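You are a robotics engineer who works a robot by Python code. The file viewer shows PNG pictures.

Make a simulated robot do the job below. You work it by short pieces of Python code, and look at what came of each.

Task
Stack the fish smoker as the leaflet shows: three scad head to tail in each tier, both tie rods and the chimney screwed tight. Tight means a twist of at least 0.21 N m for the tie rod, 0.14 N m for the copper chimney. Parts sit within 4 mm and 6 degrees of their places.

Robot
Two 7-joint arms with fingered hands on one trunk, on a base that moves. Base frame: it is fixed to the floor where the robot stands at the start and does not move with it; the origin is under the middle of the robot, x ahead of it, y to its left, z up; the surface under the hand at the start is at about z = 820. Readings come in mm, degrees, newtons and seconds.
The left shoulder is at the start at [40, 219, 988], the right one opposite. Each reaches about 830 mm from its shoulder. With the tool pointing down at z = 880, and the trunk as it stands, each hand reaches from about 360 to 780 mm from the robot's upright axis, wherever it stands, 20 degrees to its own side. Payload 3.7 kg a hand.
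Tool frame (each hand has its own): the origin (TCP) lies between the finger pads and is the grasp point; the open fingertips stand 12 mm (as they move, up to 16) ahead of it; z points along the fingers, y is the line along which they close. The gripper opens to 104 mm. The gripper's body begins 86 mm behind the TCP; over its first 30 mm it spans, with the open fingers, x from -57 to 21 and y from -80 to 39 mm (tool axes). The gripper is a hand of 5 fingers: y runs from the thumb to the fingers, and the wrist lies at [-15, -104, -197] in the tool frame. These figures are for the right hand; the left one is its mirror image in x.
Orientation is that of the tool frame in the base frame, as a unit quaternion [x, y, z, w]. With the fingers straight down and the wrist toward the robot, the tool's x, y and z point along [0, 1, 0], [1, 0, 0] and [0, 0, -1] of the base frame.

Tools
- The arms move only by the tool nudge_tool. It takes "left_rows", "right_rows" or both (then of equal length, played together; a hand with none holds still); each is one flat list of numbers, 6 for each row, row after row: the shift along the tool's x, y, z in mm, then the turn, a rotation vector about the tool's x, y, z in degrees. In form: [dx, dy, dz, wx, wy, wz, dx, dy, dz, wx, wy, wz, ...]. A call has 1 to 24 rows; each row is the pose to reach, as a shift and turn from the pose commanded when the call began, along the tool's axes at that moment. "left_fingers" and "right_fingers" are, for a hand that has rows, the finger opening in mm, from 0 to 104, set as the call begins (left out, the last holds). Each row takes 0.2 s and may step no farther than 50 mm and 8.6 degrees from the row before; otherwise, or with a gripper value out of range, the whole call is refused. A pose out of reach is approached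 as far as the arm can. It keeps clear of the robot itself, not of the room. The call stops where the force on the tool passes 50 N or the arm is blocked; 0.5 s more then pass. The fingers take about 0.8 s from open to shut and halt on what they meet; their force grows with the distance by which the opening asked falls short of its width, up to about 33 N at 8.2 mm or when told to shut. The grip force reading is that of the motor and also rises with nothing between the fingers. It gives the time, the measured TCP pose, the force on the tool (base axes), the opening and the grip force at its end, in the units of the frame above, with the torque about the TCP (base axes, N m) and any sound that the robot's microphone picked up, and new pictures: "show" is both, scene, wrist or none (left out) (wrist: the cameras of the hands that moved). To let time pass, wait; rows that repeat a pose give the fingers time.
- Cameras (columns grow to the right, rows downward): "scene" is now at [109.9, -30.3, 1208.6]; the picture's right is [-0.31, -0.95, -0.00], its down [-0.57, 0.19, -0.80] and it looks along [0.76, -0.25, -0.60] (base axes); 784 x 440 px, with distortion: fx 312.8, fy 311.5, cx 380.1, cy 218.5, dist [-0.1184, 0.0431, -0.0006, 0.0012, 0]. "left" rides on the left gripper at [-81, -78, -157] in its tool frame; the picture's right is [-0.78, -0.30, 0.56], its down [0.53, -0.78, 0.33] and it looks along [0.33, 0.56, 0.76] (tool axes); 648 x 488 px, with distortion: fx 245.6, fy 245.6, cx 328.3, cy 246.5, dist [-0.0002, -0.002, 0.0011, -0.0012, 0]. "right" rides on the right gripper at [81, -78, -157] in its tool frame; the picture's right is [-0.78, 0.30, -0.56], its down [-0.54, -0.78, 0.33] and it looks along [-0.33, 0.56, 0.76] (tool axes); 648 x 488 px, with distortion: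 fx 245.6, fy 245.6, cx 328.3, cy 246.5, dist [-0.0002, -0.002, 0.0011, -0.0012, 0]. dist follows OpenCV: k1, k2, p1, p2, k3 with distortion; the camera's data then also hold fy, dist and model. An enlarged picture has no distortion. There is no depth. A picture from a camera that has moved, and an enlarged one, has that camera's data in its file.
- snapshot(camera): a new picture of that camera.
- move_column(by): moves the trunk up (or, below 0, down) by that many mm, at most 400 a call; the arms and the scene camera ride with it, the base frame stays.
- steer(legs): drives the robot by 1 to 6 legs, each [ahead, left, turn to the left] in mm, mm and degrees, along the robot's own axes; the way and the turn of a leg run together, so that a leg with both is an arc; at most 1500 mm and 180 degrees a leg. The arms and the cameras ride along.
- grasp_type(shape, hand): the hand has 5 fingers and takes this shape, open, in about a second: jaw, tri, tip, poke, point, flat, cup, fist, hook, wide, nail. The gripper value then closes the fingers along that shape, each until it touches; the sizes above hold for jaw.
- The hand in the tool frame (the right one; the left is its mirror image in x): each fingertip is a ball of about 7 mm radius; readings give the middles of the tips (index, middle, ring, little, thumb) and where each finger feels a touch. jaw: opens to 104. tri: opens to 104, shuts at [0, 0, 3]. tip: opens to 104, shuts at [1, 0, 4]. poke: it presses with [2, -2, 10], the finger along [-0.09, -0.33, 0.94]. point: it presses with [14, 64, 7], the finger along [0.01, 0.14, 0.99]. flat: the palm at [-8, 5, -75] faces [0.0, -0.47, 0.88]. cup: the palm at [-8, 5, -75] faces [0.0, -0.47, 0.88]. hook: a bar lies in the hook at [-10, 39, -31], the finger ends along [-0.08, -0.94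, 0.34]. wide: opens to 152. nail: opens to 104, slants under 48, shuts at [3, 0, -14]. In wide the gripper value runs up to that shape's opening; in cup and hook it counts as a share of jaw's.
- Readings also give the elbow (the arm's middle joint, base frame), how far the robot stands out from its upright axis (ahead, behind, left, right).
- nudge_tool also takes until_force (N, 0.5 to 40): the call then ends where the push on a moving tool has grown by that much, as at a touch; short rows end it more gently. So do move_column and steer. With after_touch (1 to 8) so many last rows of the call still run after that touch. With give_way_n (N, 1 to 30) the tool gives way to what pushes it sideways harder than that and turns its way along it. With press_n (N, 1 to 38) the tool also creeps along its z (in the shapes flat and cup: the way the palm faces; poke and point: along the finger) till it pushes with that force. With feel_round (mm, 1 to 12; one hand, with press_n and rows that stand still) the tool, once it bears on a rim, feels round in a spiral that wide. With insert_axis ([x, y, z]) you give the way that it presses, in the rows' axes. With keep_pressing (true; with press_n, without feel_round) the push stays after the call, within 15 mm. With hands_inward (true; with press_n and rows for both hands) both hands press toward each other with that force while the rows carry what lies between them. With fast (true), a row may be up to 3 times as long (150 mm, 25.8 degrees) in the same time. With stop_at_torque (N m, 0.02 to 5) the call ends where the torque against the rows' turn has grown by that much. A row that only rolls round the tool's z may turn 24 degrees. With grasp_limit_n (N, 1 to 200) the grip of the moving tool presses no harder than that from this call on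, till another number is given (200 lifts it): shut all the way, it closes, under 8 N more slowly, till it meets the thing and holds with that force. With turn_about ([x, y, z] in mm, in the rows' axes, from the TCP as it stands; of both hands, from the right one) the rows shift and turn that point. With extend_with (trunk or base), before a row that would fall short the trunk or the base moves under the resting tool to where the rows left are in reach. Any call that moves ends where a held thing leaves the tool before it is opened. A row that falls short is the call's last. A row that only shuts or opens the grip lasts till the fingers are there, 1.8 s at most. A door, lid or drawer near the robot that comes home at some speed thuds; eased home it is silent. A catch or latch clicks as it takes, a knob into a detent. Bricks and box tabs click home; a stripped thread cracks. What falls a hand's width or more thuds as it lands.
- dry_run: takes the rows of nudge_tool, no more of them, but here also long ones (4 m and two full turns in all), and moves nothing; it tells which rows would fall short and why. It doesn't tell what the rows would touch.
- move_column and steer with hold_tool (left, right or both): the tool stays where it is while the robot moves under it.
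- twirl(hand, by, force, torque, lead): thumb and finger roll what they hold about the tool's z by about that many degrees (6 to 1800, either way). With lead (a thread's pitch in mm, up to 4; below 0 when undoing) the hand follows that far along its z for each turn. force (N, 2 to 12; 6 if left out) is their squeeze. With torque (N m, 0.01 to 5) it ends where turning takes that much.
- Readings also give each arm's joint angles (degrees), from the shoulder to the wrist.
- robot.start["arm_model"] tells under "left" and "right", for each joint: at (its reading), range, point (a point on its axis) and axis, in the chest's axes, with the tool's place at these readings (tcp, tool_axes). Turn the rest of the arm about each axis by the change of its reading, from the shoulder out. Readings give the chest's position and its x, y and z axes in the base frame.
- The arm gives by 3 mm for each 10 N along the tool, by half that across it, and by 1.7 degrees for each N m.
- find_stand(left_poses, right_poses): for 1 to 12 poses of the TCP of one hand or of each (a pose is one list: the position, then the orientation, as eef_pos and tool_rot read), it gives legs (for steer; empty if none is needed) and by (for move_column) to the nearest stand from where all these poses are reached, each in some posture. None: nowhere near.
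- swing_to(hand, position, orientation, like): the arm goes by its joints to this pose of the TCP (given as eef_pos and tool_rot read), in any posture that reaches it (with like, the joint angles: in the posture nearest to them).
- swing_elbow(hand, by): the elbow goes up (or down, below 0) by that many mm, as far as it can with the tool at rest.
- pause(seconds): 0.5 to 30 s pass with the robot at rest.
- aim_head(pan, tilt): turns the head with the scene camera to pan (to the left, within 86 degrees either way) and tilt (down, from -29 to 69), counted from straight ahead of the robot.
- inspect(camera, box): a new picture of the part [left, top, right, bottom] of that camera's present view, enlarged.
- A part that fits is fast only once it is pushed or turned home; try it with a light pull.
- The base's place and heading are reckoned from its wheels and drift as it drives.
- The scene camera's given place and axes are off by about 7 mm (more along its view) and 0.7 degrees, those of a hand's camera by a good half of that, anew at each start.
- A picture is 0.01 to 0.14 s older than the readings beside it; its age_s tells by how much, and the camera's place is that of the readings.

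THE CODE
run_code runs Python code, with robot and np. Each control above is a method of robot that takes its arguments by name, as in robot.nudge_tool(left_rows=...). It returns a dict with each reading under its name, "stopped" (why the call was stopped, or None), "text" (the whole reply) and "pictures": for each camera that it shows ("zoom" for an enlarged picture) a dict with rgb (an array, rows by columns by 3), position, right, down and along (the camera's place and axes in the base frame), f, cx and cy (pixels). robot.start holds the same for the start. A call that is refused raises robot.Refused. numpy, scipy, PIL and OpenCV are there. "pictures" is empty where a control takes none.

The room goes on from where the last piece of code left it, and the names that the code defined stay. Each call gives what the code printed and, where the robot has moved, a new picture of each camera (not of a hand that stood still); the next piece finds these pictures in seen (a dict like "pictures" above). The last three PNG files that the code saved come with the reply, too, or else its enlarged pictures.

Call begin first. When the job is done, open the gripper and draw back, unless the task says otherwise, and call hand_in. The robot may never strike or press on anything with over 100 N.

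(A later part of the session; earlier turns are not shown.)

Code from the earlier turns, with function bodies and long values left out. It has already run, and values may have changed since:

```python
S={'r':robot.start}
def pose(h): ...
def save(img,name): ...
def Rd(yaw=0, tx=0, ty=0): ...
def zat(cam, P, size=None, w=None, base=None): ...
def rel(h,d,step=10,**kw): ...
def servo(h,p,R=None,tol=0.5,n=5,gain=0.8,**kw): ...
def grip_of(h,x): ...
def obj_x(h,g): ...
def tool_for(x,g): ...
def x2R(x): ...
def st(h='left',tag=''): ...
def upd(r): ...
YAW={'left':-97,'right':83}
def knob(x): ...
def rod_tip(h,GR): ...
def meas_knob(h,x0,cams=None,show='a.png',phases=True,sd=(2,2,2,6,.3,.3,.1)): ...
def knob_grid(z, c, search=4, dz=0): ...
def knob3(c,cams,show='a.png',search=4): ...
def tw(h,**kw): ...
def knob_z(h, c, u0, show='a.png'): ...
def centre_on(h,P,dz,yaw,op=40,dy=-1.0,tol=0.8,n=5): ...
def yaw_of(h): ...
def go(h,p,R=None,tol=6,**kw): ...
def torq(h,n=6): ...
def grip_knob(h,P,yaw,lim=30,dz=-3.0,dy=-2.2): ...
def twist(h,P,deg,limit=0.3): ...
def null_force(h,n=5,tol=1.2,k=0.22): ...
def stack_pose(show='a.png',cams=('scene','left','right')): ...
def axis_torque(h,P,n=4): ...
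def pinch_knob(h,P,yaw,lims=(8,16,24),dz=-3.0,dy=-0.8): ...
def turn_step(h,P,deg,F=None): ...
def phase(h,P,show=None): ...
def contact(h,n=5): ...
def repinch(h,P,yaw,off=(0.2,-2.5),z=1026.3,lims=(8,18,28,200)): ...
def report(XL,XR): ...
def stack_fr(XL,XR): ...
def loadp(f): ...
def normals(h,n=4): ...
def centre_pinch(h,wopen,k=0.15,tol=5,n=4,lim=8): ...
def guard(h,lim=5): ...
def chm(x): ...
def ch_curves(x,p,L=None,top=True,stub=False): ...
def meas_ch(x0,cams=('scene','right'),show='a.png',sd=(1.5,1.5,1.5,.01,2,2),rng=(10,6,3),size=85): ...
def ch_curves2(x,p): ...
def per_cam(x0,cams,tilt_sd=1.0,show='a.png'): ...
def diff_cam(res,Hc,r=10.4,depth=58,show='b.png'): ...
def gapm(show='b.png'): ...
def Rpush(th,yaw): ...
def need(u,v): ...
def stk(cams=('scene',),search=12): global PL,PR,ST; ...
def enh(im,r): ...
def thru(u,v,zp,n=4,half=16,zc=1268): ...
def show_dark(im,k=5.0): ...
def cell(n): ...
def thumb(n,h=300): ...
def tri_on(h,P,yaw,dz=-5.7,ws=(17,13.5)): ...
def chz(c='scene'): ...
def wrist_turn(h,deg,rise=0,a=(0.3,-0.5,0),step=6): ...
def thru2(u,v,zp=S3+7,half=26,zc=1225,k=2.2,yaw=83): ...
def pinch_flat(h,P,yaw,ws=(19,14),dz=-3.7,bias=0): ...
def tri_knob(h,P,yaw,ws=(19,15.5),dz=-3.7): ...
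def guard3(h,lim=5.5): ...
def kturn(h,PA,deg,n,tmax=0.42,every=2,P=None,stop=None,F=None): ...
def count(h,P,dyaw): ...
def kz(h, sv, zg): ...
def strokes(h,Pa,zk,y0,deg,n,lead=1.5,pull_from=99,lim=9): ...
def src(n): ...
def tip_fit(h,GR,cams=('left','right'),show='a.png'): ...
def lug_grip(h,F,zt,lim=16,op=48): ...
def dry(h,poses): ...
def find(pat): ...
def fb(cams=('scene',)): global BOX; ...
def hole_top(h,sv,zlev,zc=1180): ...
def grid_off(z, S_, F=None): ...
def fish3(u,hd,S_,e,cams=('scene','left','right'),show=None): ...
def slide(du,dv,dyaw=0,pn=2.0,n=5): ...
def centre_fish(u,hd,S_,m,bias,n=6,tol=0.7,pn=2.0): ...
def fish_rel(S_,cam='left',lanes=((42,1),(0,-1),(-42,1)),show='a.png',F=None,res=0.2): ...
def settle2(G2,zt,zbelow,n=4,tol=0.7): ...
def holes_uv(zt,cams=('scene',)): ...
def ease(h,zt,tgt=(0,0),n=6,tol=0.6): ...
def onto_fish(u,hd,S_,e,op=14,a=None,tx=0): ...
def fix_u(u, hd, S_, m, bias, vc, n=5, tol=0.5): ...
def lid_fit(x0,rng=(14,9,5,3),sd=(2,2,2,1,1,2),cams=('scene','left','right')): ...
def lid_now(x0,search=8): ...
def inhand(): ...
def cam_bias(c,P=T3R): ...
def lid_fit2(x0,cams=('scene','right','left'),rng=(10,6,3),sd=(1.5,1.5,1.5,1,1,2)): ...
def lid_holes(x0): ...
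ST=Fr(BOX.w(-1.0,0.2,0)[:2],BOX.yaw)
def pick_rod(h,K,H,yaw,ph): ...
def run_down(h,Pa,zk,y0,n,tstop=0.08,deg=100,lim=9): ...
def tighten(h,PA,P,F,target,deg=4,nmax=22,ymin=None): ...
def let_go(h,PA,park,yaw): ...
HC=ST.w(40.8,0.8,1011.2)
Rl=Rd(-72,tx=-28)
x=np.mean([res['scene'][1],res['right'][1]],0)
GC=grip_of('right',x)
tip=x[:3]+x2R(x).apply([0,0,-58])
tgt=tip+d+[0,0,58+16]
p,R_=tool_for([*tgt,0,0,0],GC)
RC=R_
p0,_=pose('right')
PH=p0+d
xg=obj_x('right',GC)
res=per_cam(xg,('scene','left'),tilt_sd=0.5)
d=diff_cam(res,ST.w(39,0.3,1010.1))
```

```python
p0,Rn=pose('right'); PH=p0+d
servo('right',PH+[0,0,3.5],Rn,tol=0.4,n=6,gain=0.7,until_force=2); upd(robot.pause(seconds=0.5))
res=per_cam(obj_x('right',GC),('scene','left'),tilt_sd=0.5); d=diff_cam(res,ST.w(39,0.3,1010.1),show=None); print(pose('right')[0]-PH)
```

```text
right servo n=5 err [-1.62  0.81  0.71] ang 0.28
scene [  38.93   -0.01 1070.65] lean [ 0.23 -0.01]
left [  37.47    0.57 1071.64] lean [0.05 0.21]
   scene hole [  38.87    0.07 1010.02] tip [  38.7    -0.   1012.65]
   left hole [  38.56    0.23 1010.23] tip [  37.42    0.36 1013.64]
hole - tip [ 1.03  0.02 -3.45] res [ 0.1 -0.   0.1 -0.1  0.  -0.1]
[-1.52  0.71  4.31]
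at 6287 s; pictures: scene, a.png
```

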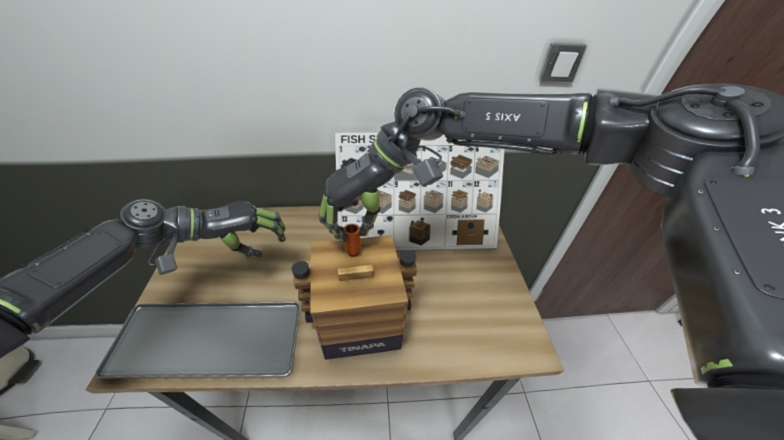

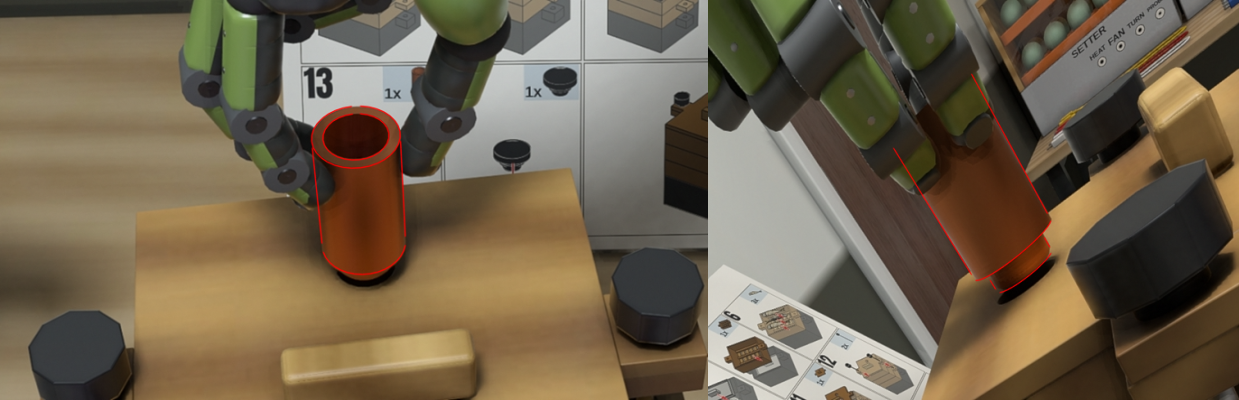

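```python
p0,Rn=pose('right'); PH=p0+d
r=rel('right',[1.2,0,-1.5],step=0.7,until_force=2); print(pose('right')[0]-PH)
e=PH-pose('right')[0]
r=rel('right',[np.clip(e[0]*0.5,-.6,.6),np.clip(e[1]*0.5,-.6,.6),-6],step=0.8,until_force=2.5); upd(robot.pause(seconds=0.5)); st('right'); print(pose('right')[0]-PH,S['r']['right_wrist_torque'])
res=per_cam(obj_x('right',GC),('scene','left','right'),tilt_sd=1)
save(zat('left',HC+[0,0,8],45)['rgb'],'b.png')
```

```text
[-0.63 -1.62  1.85]
STOP stopped in row 7 (right hand): the force on the tool changed by as much as was asked; the commanded pose now lies on the row's line, as far along as the tool got
 t=6290.2 p [451.6, -225.4, 1059.6] w 18.9 gf 9.5 F [-0.57, -1.34, -2.43] tips [[8.9, 15.6, 4.7], [-9.6, 17.2, 2.8], [0.5, -18.2, 3.2]] touch [[6.2, 11.9, 3.8], [-5.0, 13.1, 3.6], [0.0, -13.2, 3.0]] 
[-1.03 -0.32 -1.25] [0.0, 0.01, 0.0]
scene [  39.29   -0.02 1065.94] lean [0.14 0.03]
left [  38.56    0.68 1066.51] lean [-0.4   0.33]
right [  38.07    1.34 1066.5 ] lean [-0.04  0.22]
at 6290 s; pictures: scene, right, a.png, b.png
```

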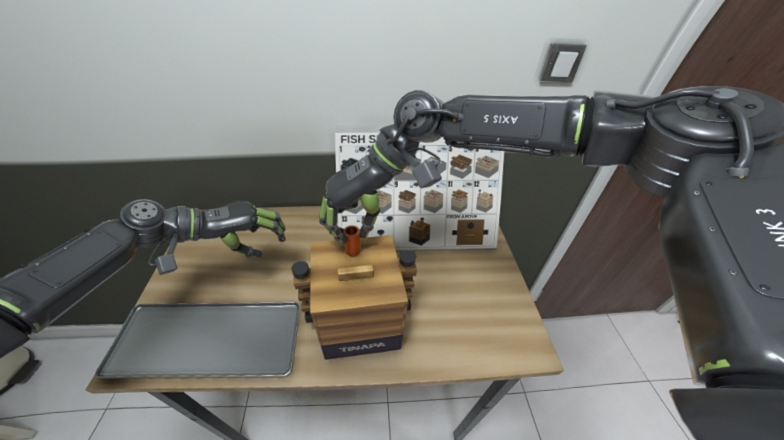

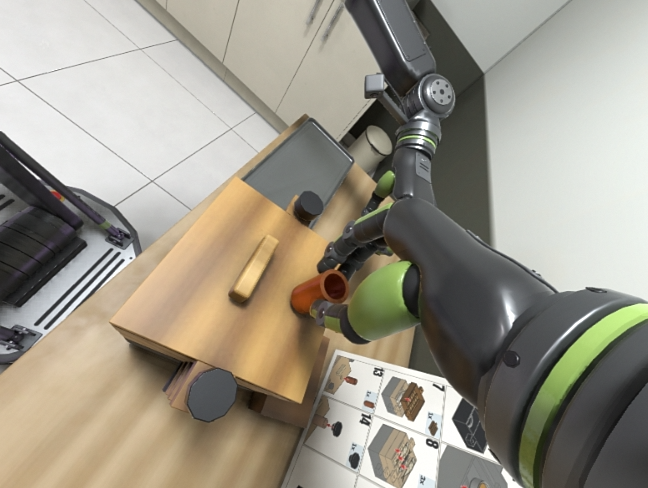

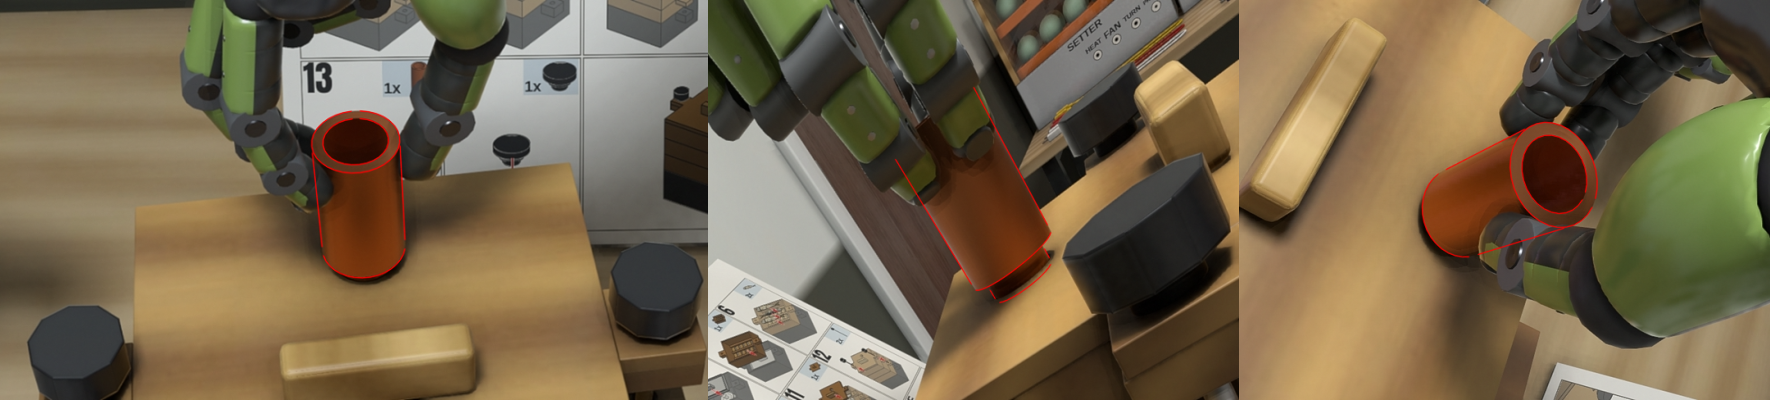

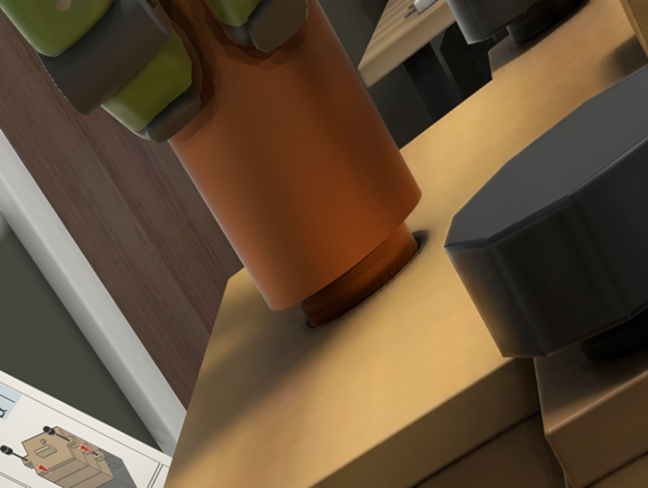

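```python
T,F,s=torq('right',3); print(F,T)
p,R=pose('right'); PC=res['right'][1][:3].copy(); print(R.inv().apply(PC-p))
PCa=p+R.apply([-0.3,0.8,0])
F=None
for k in range(4):
    Ta,F=turn_step('right',PCa,6,F)
    if np.linalg.norm(F)>6: break
print(pose('right')[0]-PH,S['r']['right_joint angles'])
T,F,s=torq('right',3); print(F,T)
if F[2]>-2:
    r=rel('right',[0,0,2.5],step=0.7,until_force=1.5); T,F,s=torq('right',3); print('pull',F,T,pose('right')[0]-PH)
CZ=[1066.0]; gapm()
```

```text
[-0.77 -0.1   0.43] [-0.01 -0.    0.02]
[ 0.04  2.87 -8.34]
yaw 84.0 T 0.010 (raw 0.010) F [ 0.3  0.  -0.5] gf 12.2 tips [[8.9, 15.6], [-0.6, -17.5]] 
yaw 78.1 T -0.001 (raw 0.000) F [ 0.1  0.6 -0.3] gf 11.9 tips [[9.1, 15.4], [-0.6, -17.5]] 
yaw 71.9 T 0.010 (raw 0.010) F [-0.2  0.2 -0.7] gf 12.7 tips [[9.1, 15.4], [-0.6, -17.5]] 
yaw 66.1 T 0.026 (raw 0.030) F [-2.9  0.3 -0.2] gf 13.5 tips [[9.1, 15.4], [-0.6, -17.5]] 
[-1.53 -0.92 -1.55] [116.5, 30.2, -123.1, 98.5, -57.9, 32.3, 164.9]
[-3.07 -0.1   0.  ] [0.02 0.02 0.04]
STOP stopped in row 3 (right hand): the force on the tool changed by as much as was asked; the commanded pose now lies on the row's line, as far along as the tool got
pull [-0.97  0.37 -2.17] [0.02 0.03 0.02] [ 0.57 -2.32 -0.75]
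chimney top z 1068.27 (left camera)
at 6306 s; pictures: scene, right, b.png
```

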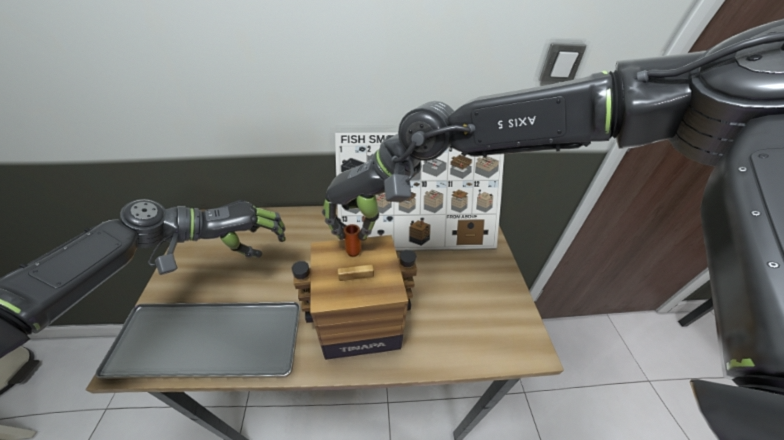

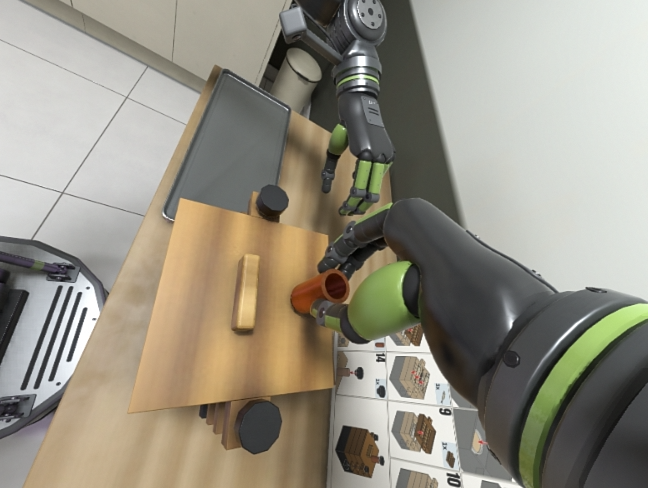

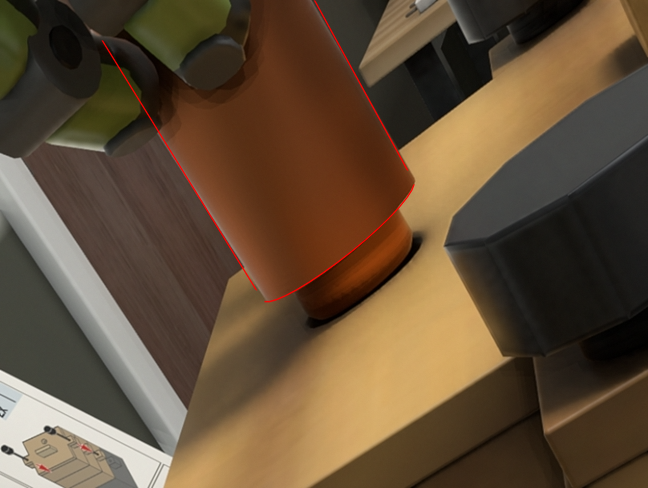

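```python
T,F,s=torq('right',4); print(F,T,pose('right')[0]-PH); st('right')
res=per_cam(obj_x('right',GC),('scene','left','right'),tilt_sd=1)
save(zat('left',HC+[0,0,8],35)['rgb'],'b.png')
```

```text
[-0.38 -0.1  -0.2 ] [ 0.01 -0.    0.  ] [-0.13 -0.12  0.65]
 t=6306.8 p [452.5, -225.2, 1061.5] w 19.3 gf 10.8 F [0.34, 0.25, -0.29] tips [[9.4, 15.6, 3.8], [-8.9, 18.5, 4.0], [0.4, -18.2, 2.8]] touch [[5.8, 12.3, 4.0], [-6.7, 14.3, 3.3], [0.1, -11.1, 3.9]] 
scene [  40.59   -0.47 1067.62] lean [ 1.5  -0.03]
left [  39.76    0.04 1068.14] lean [1.05 0.44]
right [  41.06    1.09 1068.33] lean [1.43 0.18]
at 6307 s; pictures: scene, a.png, b.png
```

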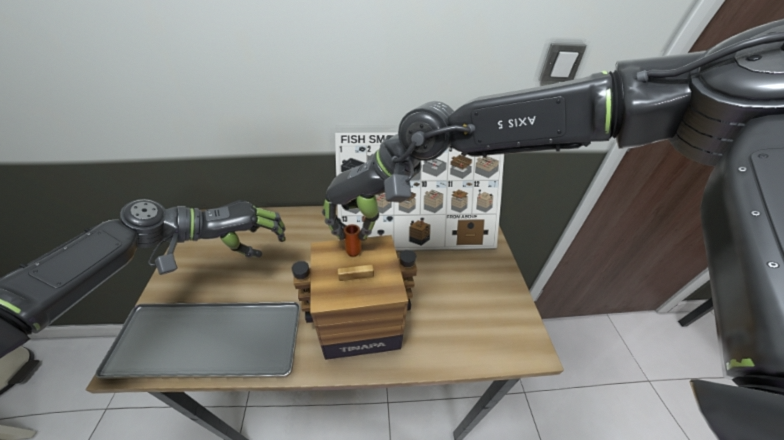

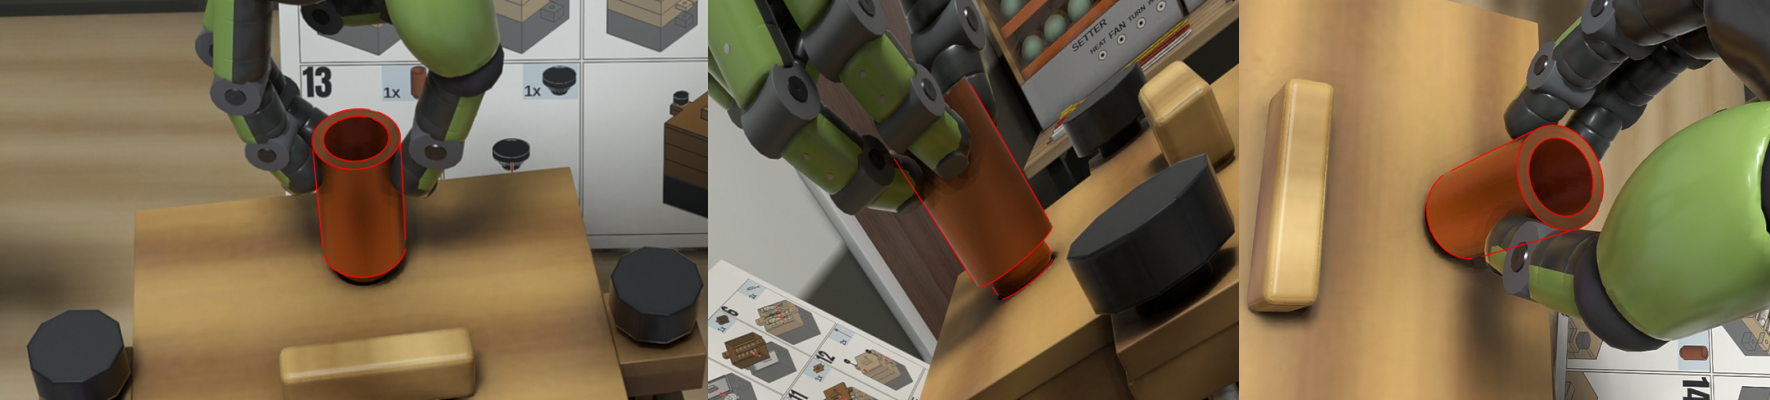

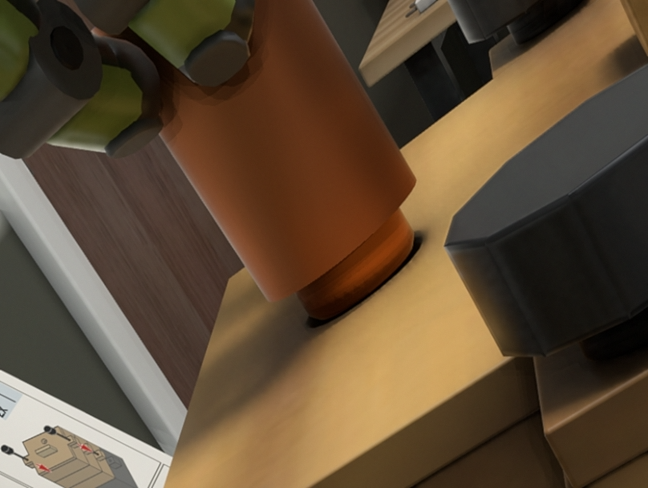

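```python
x=np.mean([res['scene'][1],res['right'][1]],0); x[3]=0; x[4]=-0.1; x[5]=1.4; GC=grip_of('right',x)
rel('right',[0,0,12],step=2,until_force=3)
top=ST.w(39.1,0.6,1010.3+58+16)
for a in (45,94):
    p,R_=tool_for([*top,a,0,0],GC); go('right',p,R_,astep=5,until_force=3)
servo('right',p,R_,tol=0.8,n=4,until_force=2); upd(robot.pause(seconds=0.5)); YAW['right']=160; print(yaw_of('right'),S['r']['right_joint angles'])
xg=obj_x('right',GC); print(xg); xg=np.r_[xg[:3],0,0,0]
res=per_cam(xg,('scene','left','right'),tilt_sd=1.5); d=diff_cam(res,ST.w(39,0.3,1010.2))
```

```text
right servo n=3 err [-0.08 -0.11  0.73] ang 0.31
160.36913602815514 [97.4, 5.2, -98.9, 44.7, -45.1, 108.1, 64.2]
[ 452.26 -223.78 1085.63   94.37    0.09    0.12]
scene [  39.      0.16 1085.64] lean [-0.28 -0.13]
left [  38.94   -0.18 1085.18] lean [-0.45  0.48]
right [  37.66    0.31 1085.43] lean [-0.24  0.03]
   scene hole [  39.05   -0.06 1010.19] tip [  39.28    0.3  1027.64]
   left hole [  38.82    0.27 1009.69] tip [  39.4    -0.65 1027.19]
   right hole [  37.82   -0.17 1010.29] tip [  37.9     0.29 1027.43]
hole - tip [ -0.25  -0.29 -17.63] res [-0.1  0.1 -0.1  0.1 -0.   0.1 -0.  -0.1 -0. ]
at 6318 s; pictures: scene, right, a.png, b.png
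```

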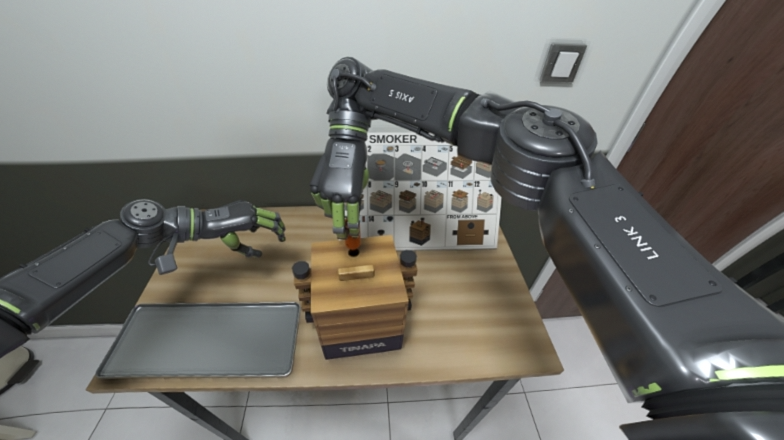

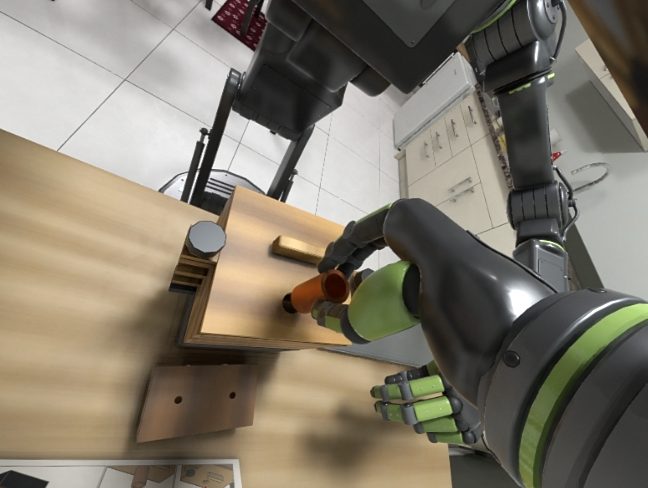

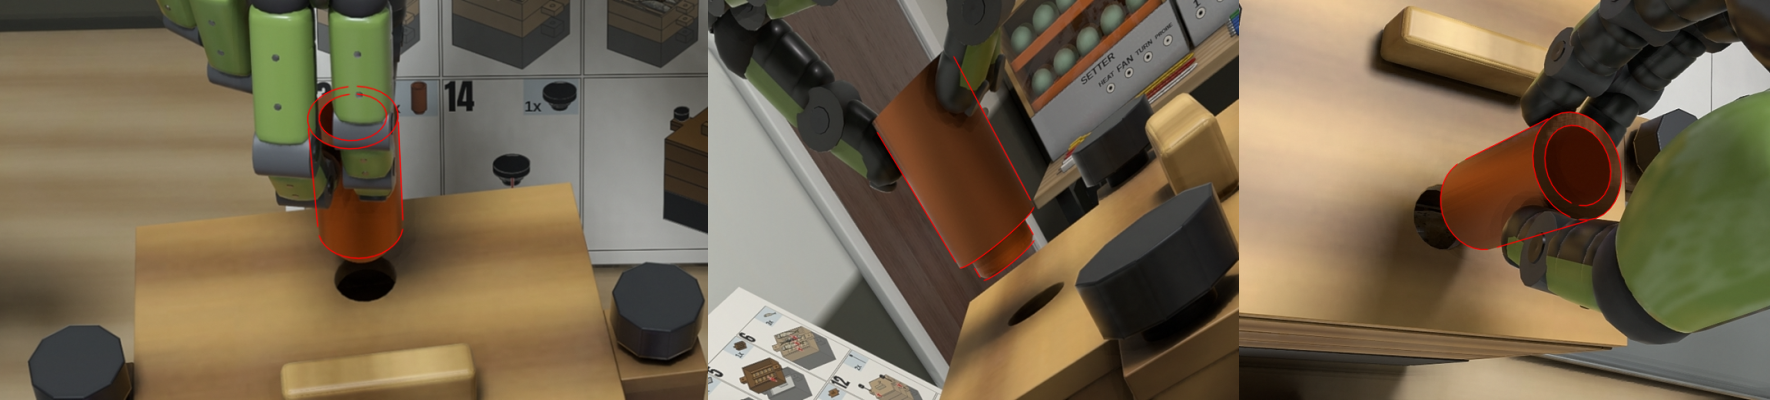

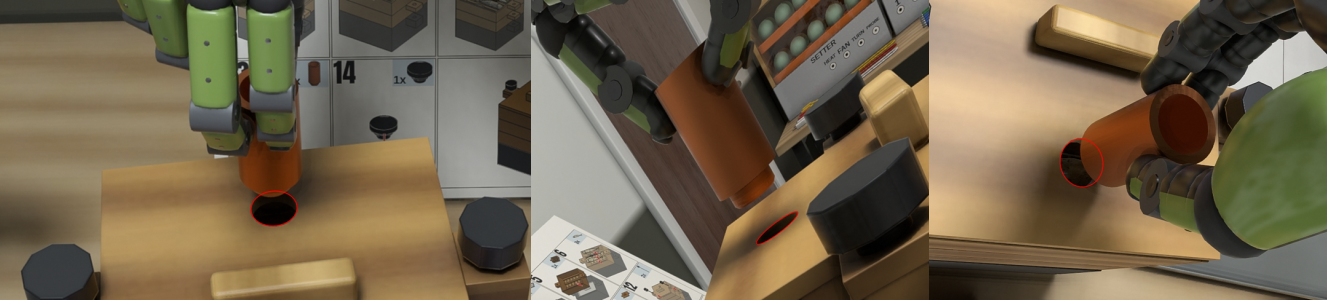

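```python
p0,RC=pose('right'); PH=p0+d
go('right',PH+[0,0,7],RC,step=2,until_force=2); servo('right',PH+[0,0,4],RC,tol=0.5,n=6,until_force=2); upd(robot.pause(seconds=0.5))
xg=np.r_[obj_x('right',GC)[:3],0,0,0]
res=per_cam(xg,('scene','left'),tilt_sd=0.5); d=diff_cam(res,ST.w(39,0.2,1010.1),show=None); print(pose('right')[0]-PH)
```

```text
right servo n=5 err [ 0.25 -0.21  0.03] ang 0.00
scene [  38.28   -0.61 1071.6 ] lean [-0.06  0.  ]
left [  37.75   -0.75 1072.31] lean [-0.11  0.04]
   scene hole [  39.      0.03 1010.07] tip [  38.34   -0.61 1013.6 ]
   left hole [  38.76    0.26 1009.74] tip [  37.87   -0.79 1014.32]
hole - tip [ 1.17  0.6  -4.49] res [-0.2  0.  -0.2  0.2 -0.   0.2]
[ 0.35 -0.21  4.13]
at 6324 s; pictures: scene, right, a.png
```

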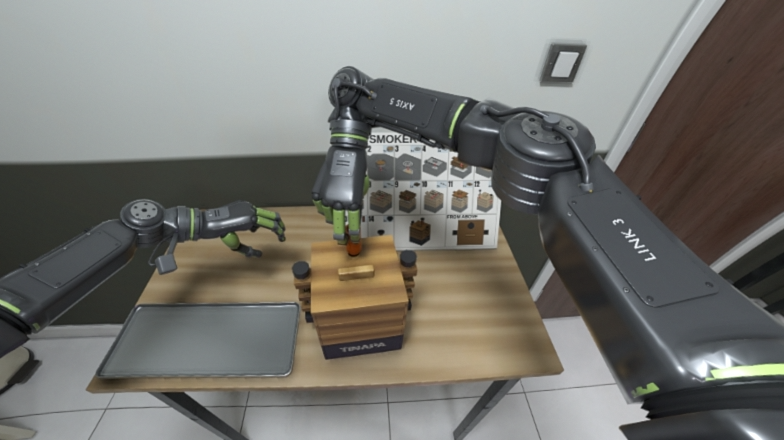

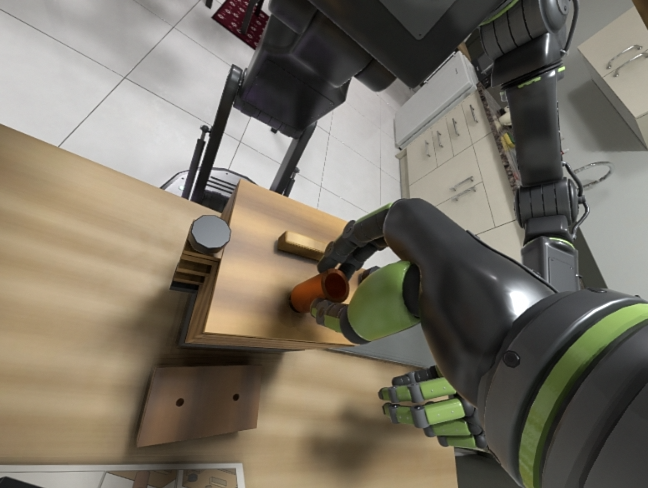

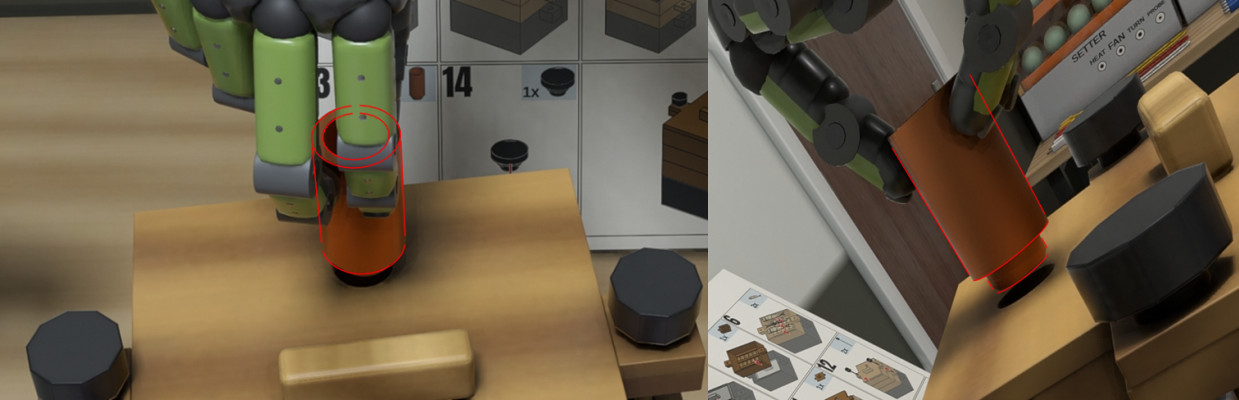

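```python
p0,Rn=pose('right'); PH=p0+d
r=rel('right',[0.9,0.6,-2.5],step=0.8,until_force=2); print(pose('right')[0]-PH)
e=PH-pose('right')[0]
r=rel('right',[np.clip(e[0]*0.5,-.5,.5),np.clip(e[1]*0.5,-.5,.5),-7],step=0.7,until_force=2.5); upd(robot.pause(seconds=0.5)); st('right'); print(pose('right')[0]-PH,S['r']['right_wrist_torque'])
xg=np.r_[obj_x('right',GC)[:3],0,0,0]
res=per_cam(xg,('scene','left','right'),tilt_sd=1)
CZ=[1066]; gapm()
```

```text
[0.13 0.3  0.29]
STOP stopped in row 6 (right hand): the force on the tool changed by as much as was asked; the commanded pose now lies on the row's line, as far along as the tool got
 t=6327.7 p [454.3, -226.0, 1063.1] w 18.6 gf 8.1 F [-0.23, -0.24, -0.52] tips [[9.3, 15.6, 3.9], [-7.5, 18.1, 4.1], [0.6, -17.6, 2.3]] touch [[6.2, 12.5, 3.6], [-6.3, 14.5, 3.5], [-0.5, -12.1, 2.6]] 
[-0.57 -0.3   1.99] [-0.01, 0.01, -0.03]
scene [  39.31    0.14 1069.22] lean [-0.08 -0.79]
left [  39.63   -0.   1068.88] lean [-0.43  0.16]
right [  37.4    -0.02 1068.05] lean [-0.33 -0.7 ]
chimney top z 1068.76 (left camera)
at 6328 s; pictures: scene, a.png, b.png
```

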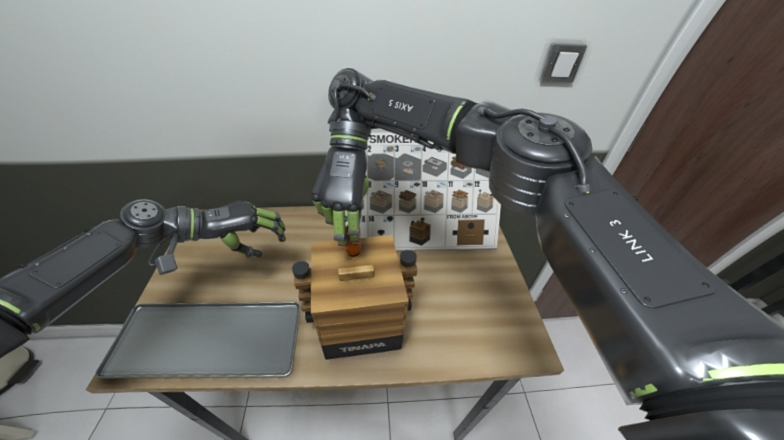

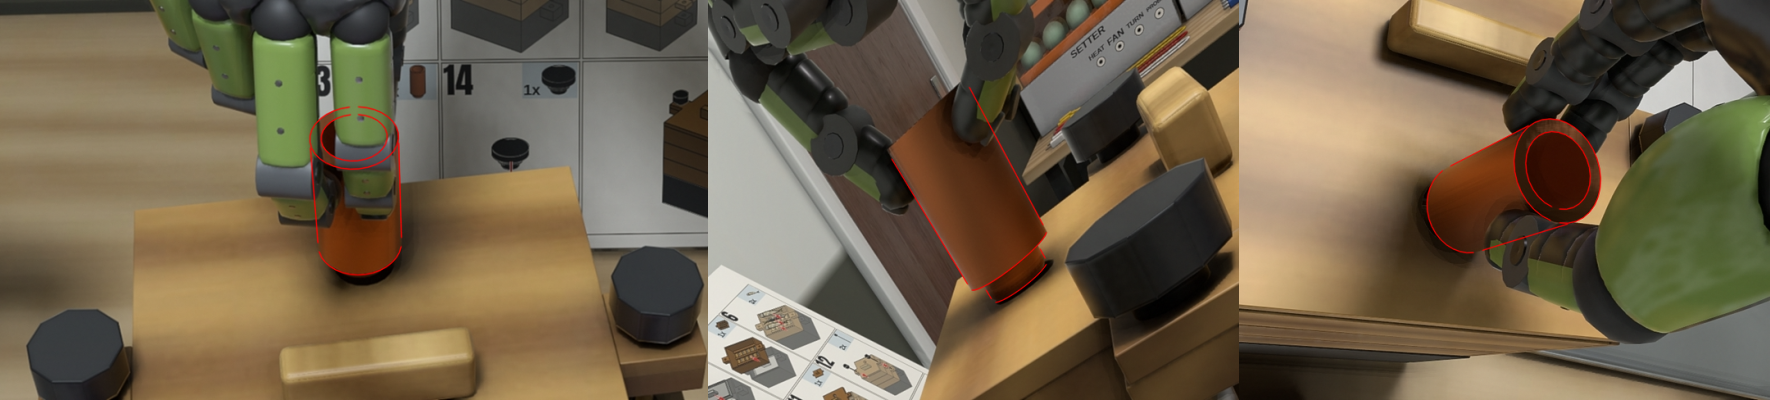

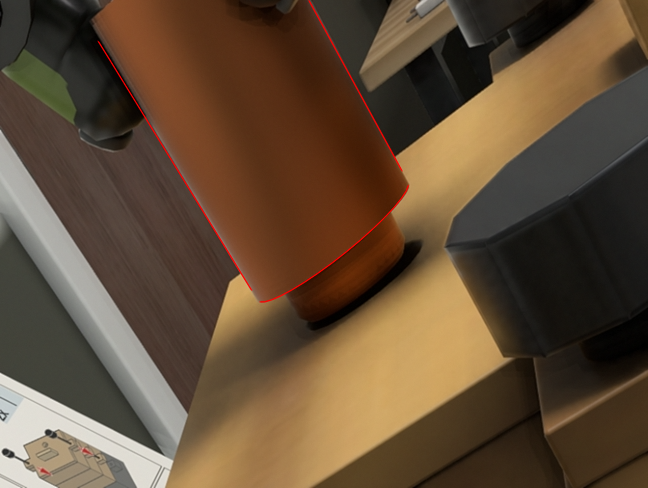

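```python
HREF={'scene':(39.0,0.0,1010.08),'left':(38.8,0.26,1009.75),'right':(37.82,-0.17,1010.29)}
def diff_ref(res,depth=58):
    A=[];B=[]
    for k,(z,x) in res.items():
        t=x[:3]+x2R(x).apply([0,0,-depth]); h=ST.w(*HREF[k])
        rr=(t+h)/2-z['position']; rr/=np.linalg.norm(rr); Pm=np.eye(3)-np.outer(rr,rr); A.append(Pm); B.append(Pm@(h-t)); print('  ',k,'tip',ST.l(t))
    A=np.vstack(A);B=np.concatenate(B); d=np.linalg.lstsq(A,B,rcond=None)[0]; print('hole - tip',d,'res',np.round(A@d-B,1)); return d
upd(robot.pause(seconds=1.5)); st('right')
res=per_cam(np.r_[ST.w(39.2,0,1068.6),0,0,0],('scene','left','right'),tilt_sd=1); d=diff_ref(res)
```

```text
t=6329.2 p [454.2, -226.1, 1063.0] w 18.6 gf 8.2 F [0.13, -0.02, -0.32] tips [[9.3, 15.6, 3.9], [-7.5, 18.1, 4.1], [0.6, -17.6, 2.3]] touch [[5.9, 13.8, 3.4], [-6.3, 13.9, 4.7], [0.3, -11.8, 3.2]] 
scene [  39.7     0.1  1068.57] lean [-0.08 -0.63]
left [  39.63   -0.61 1068.66] lean [-0.34  0.17]
right [  37.18    0.01 1067.9 ] lean [-0.31 -0.7 ]
   scene tip [  39.76    0.74 1010.57]
   left tip [  39.98   -0.77 1010.66]
   right tip [  37.48    0.73 1009.91]
hole - tip [-0.44 -0.47 -1.1 ] res [-0.1  0.3 -0.1  0.5  0.   0.2 -0.4 -0.3 -0.1]
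at 6329 s; pictures: scene, a.png
```

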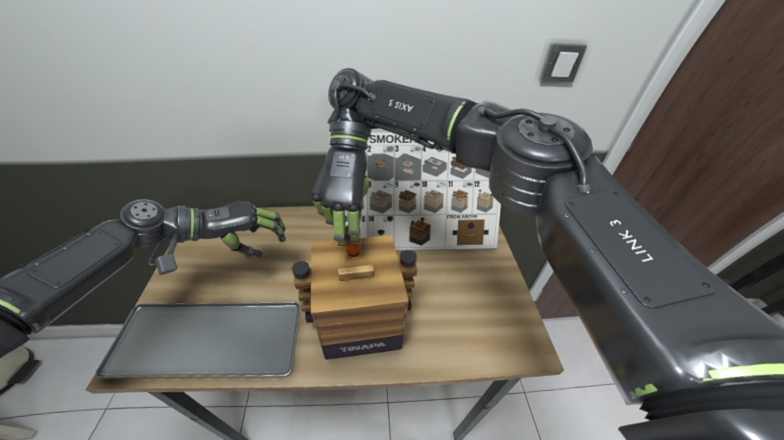

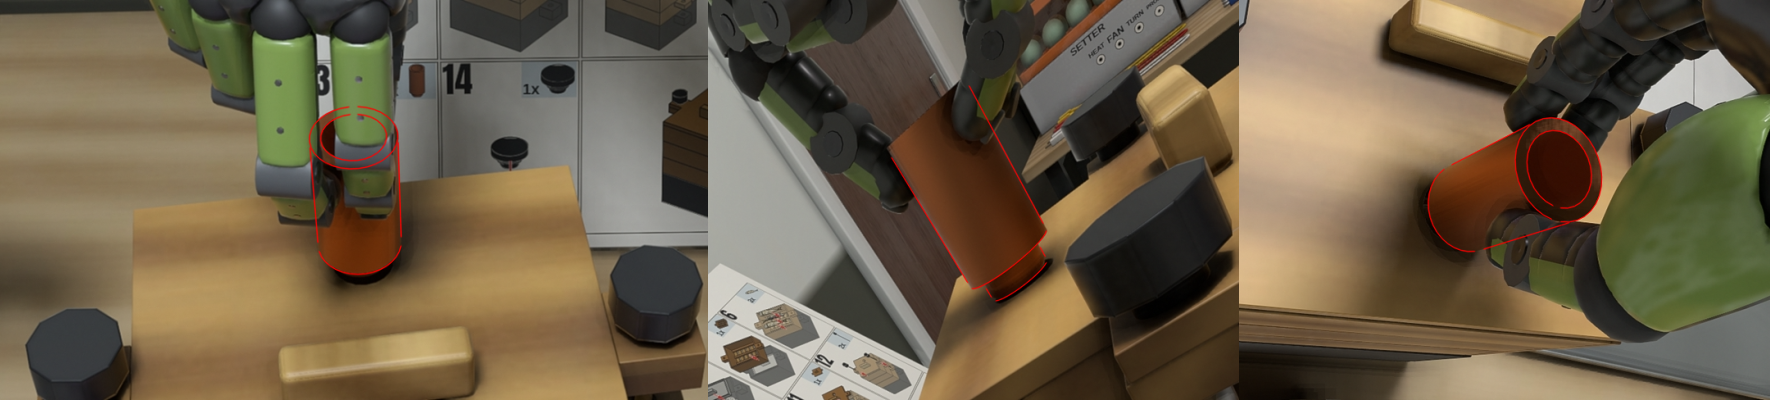

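```python
p0,Rn=pose('right'); PH=p0+[-0.75,-0.5,-1.0]
r=rel('right',[-0.75,-0.5,0],step=0.5); print(pose('right')[0]-PH)
e=PH-pose('right')[0]
r=rel('right',[np.clip(e[0]*0.5,-.5,.5),np.clip(e[1]*0.5,-.5,.5),-5],step=0.5,until_force=2.5); T,F,s=torq('right',3); print(F,T); print(pose('right')[0]-PH)
res=per_cam(np.r_[ST.w(39,0,1066.6),0,0,0],('scene','left','right'),tilt_sd=1); d=diff_ref(res)
CZ=[1066]; gapm()
```

```text
[ 0.65  0.6  -0.2 ]
STOP stopped in row 11 (right hand): the force on the tool changed by as much as was asked; the commanded pose now lies on the row's line, as far along as the tool got
[-0.1  -0.17 -0.17] [-0.   -0.01 -0.  ]
[ 0.85  0.2  -0.4 ]
scene [  39.88   -0.92 1066.98] lean [-0.01 -0.64]
left [  38.75   -1.15 1067.9 ] lean [-0.4   0.07]
right [  37.31   -0.41 1067.83] lean [-0.52 -0.59]
   scene tip [  39.88   -0.27 1008.99]
   left tip [  39.15   -1.2  1009.9 ]
   right tip [  37.82    0.2  1009.83]
hole - tip [-0.06  0.15 -0.28] res [-0.2 -0.1 -0.2  0.1 -0.   0.2  0.1  0.1  0. ]
chimney top z 1068.14 (left camera)
at 6334 s; pictures: scene, a.png, b.png
```

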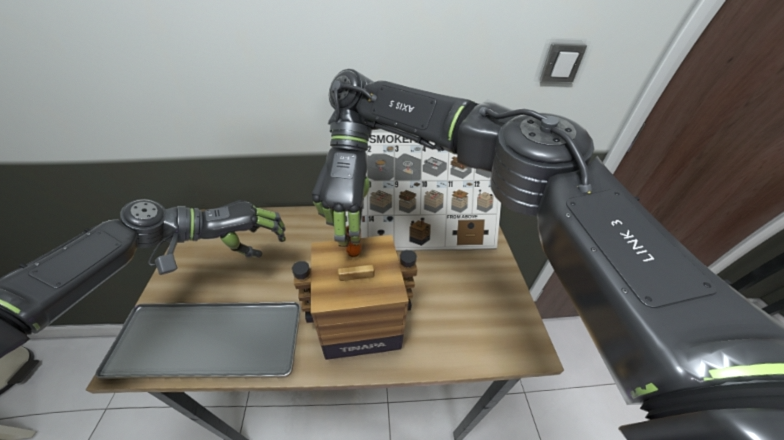

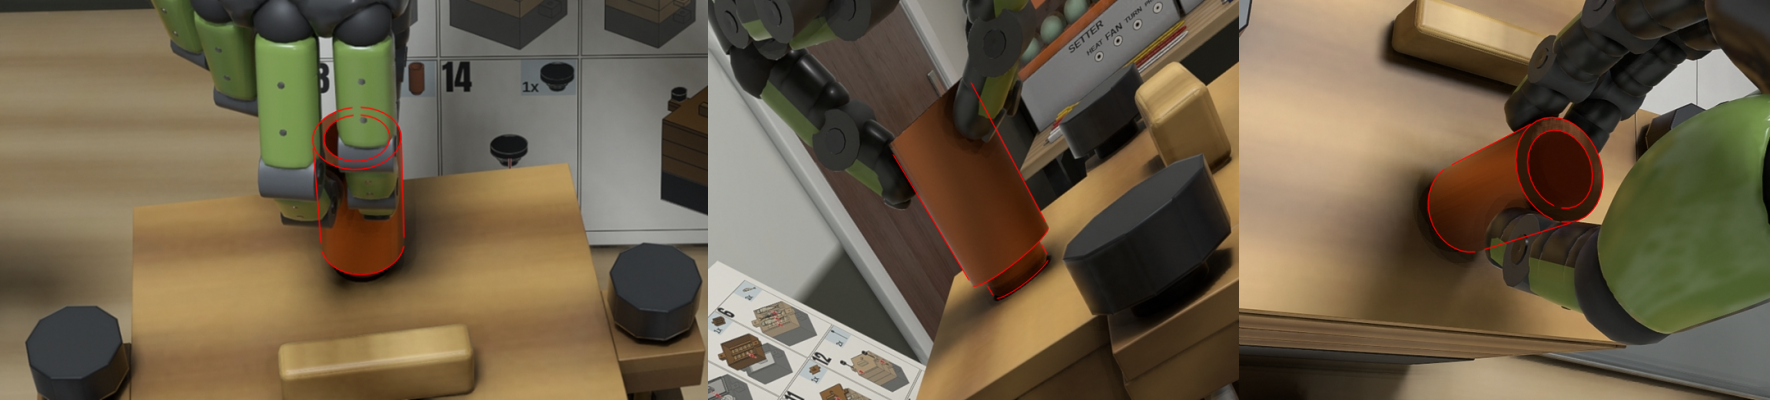

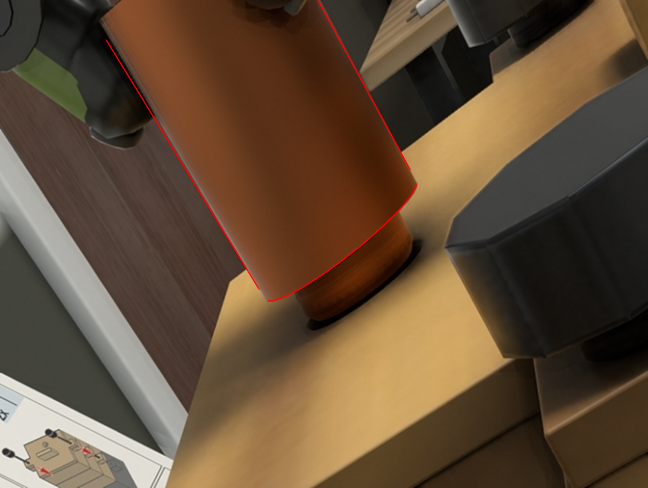

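```python
p,R=pose('right'); ax=R.inv().apply([0,0,-1.]); print(ax,p)
r=upd(robot.nudge_tool(right_rows=[0.]*6*8,press_n=2,insert_axis=[float(v) for v in ax])); print(r['stopped'],r['right_eef_pos'],r['right_wrist_force'],r.get('right_mean force'))
T,F,s=torq('right',3); print(F,T); st('right')
res=per_cam(np.r_[ST.w(39,0,1066.2),0,0,0],('scene','left','right'),tilt_sd=1); d=diff_ref(res)
CZ=[1066]; gapm()
```

```text
[ 0.   -0.02  1.  ] [ 454.3 -226.4 1061.6]
None [453.4, -227.1, 1060.0] [0.1, 0.7, 0.8] [0.46, 0.48, 1.09]
[0.5  0.57 1.1 ] [ 0.01  0.02 -0.01]
 t=6337.1 p [453.6, -227.3, 1059.9] w 19.3 gf 12.1 F [-0.18, 0.31, 0.49] tips [[9.3, 15.6, 3.9], [-9.6, 16.7, 3.5], [-0.4, -17.8, 2.5]] touch [[6.0, 11.7, 4.2], [-6.8, 12.8, 3.1], [0.1, -12.6, 3.0]] 
scene [  39.19   -1.38 1066.16] lean [-0.04 -1.02]
left [  38.78   -0.32 1066.3 ] lean [-0.26 -0.08]
right [  39.     -0.33 1066.29] lean [1.47 0.44]
   scene tip [  39.21   -0.34 1008.17]
   left tip [  39.05   -0.23 1008.3 ]
   right tip [  37.52   -0.81 1008.31]
hole - tip [0.01 0.57 1.58] res [-0.   0.2 -0.   0.3  0.   0.1 -0.2 -0.2 -0.1]
chimney top z 1066.30 (left camera)
at 6337 s; pictures: scene, a.png, b.png
```

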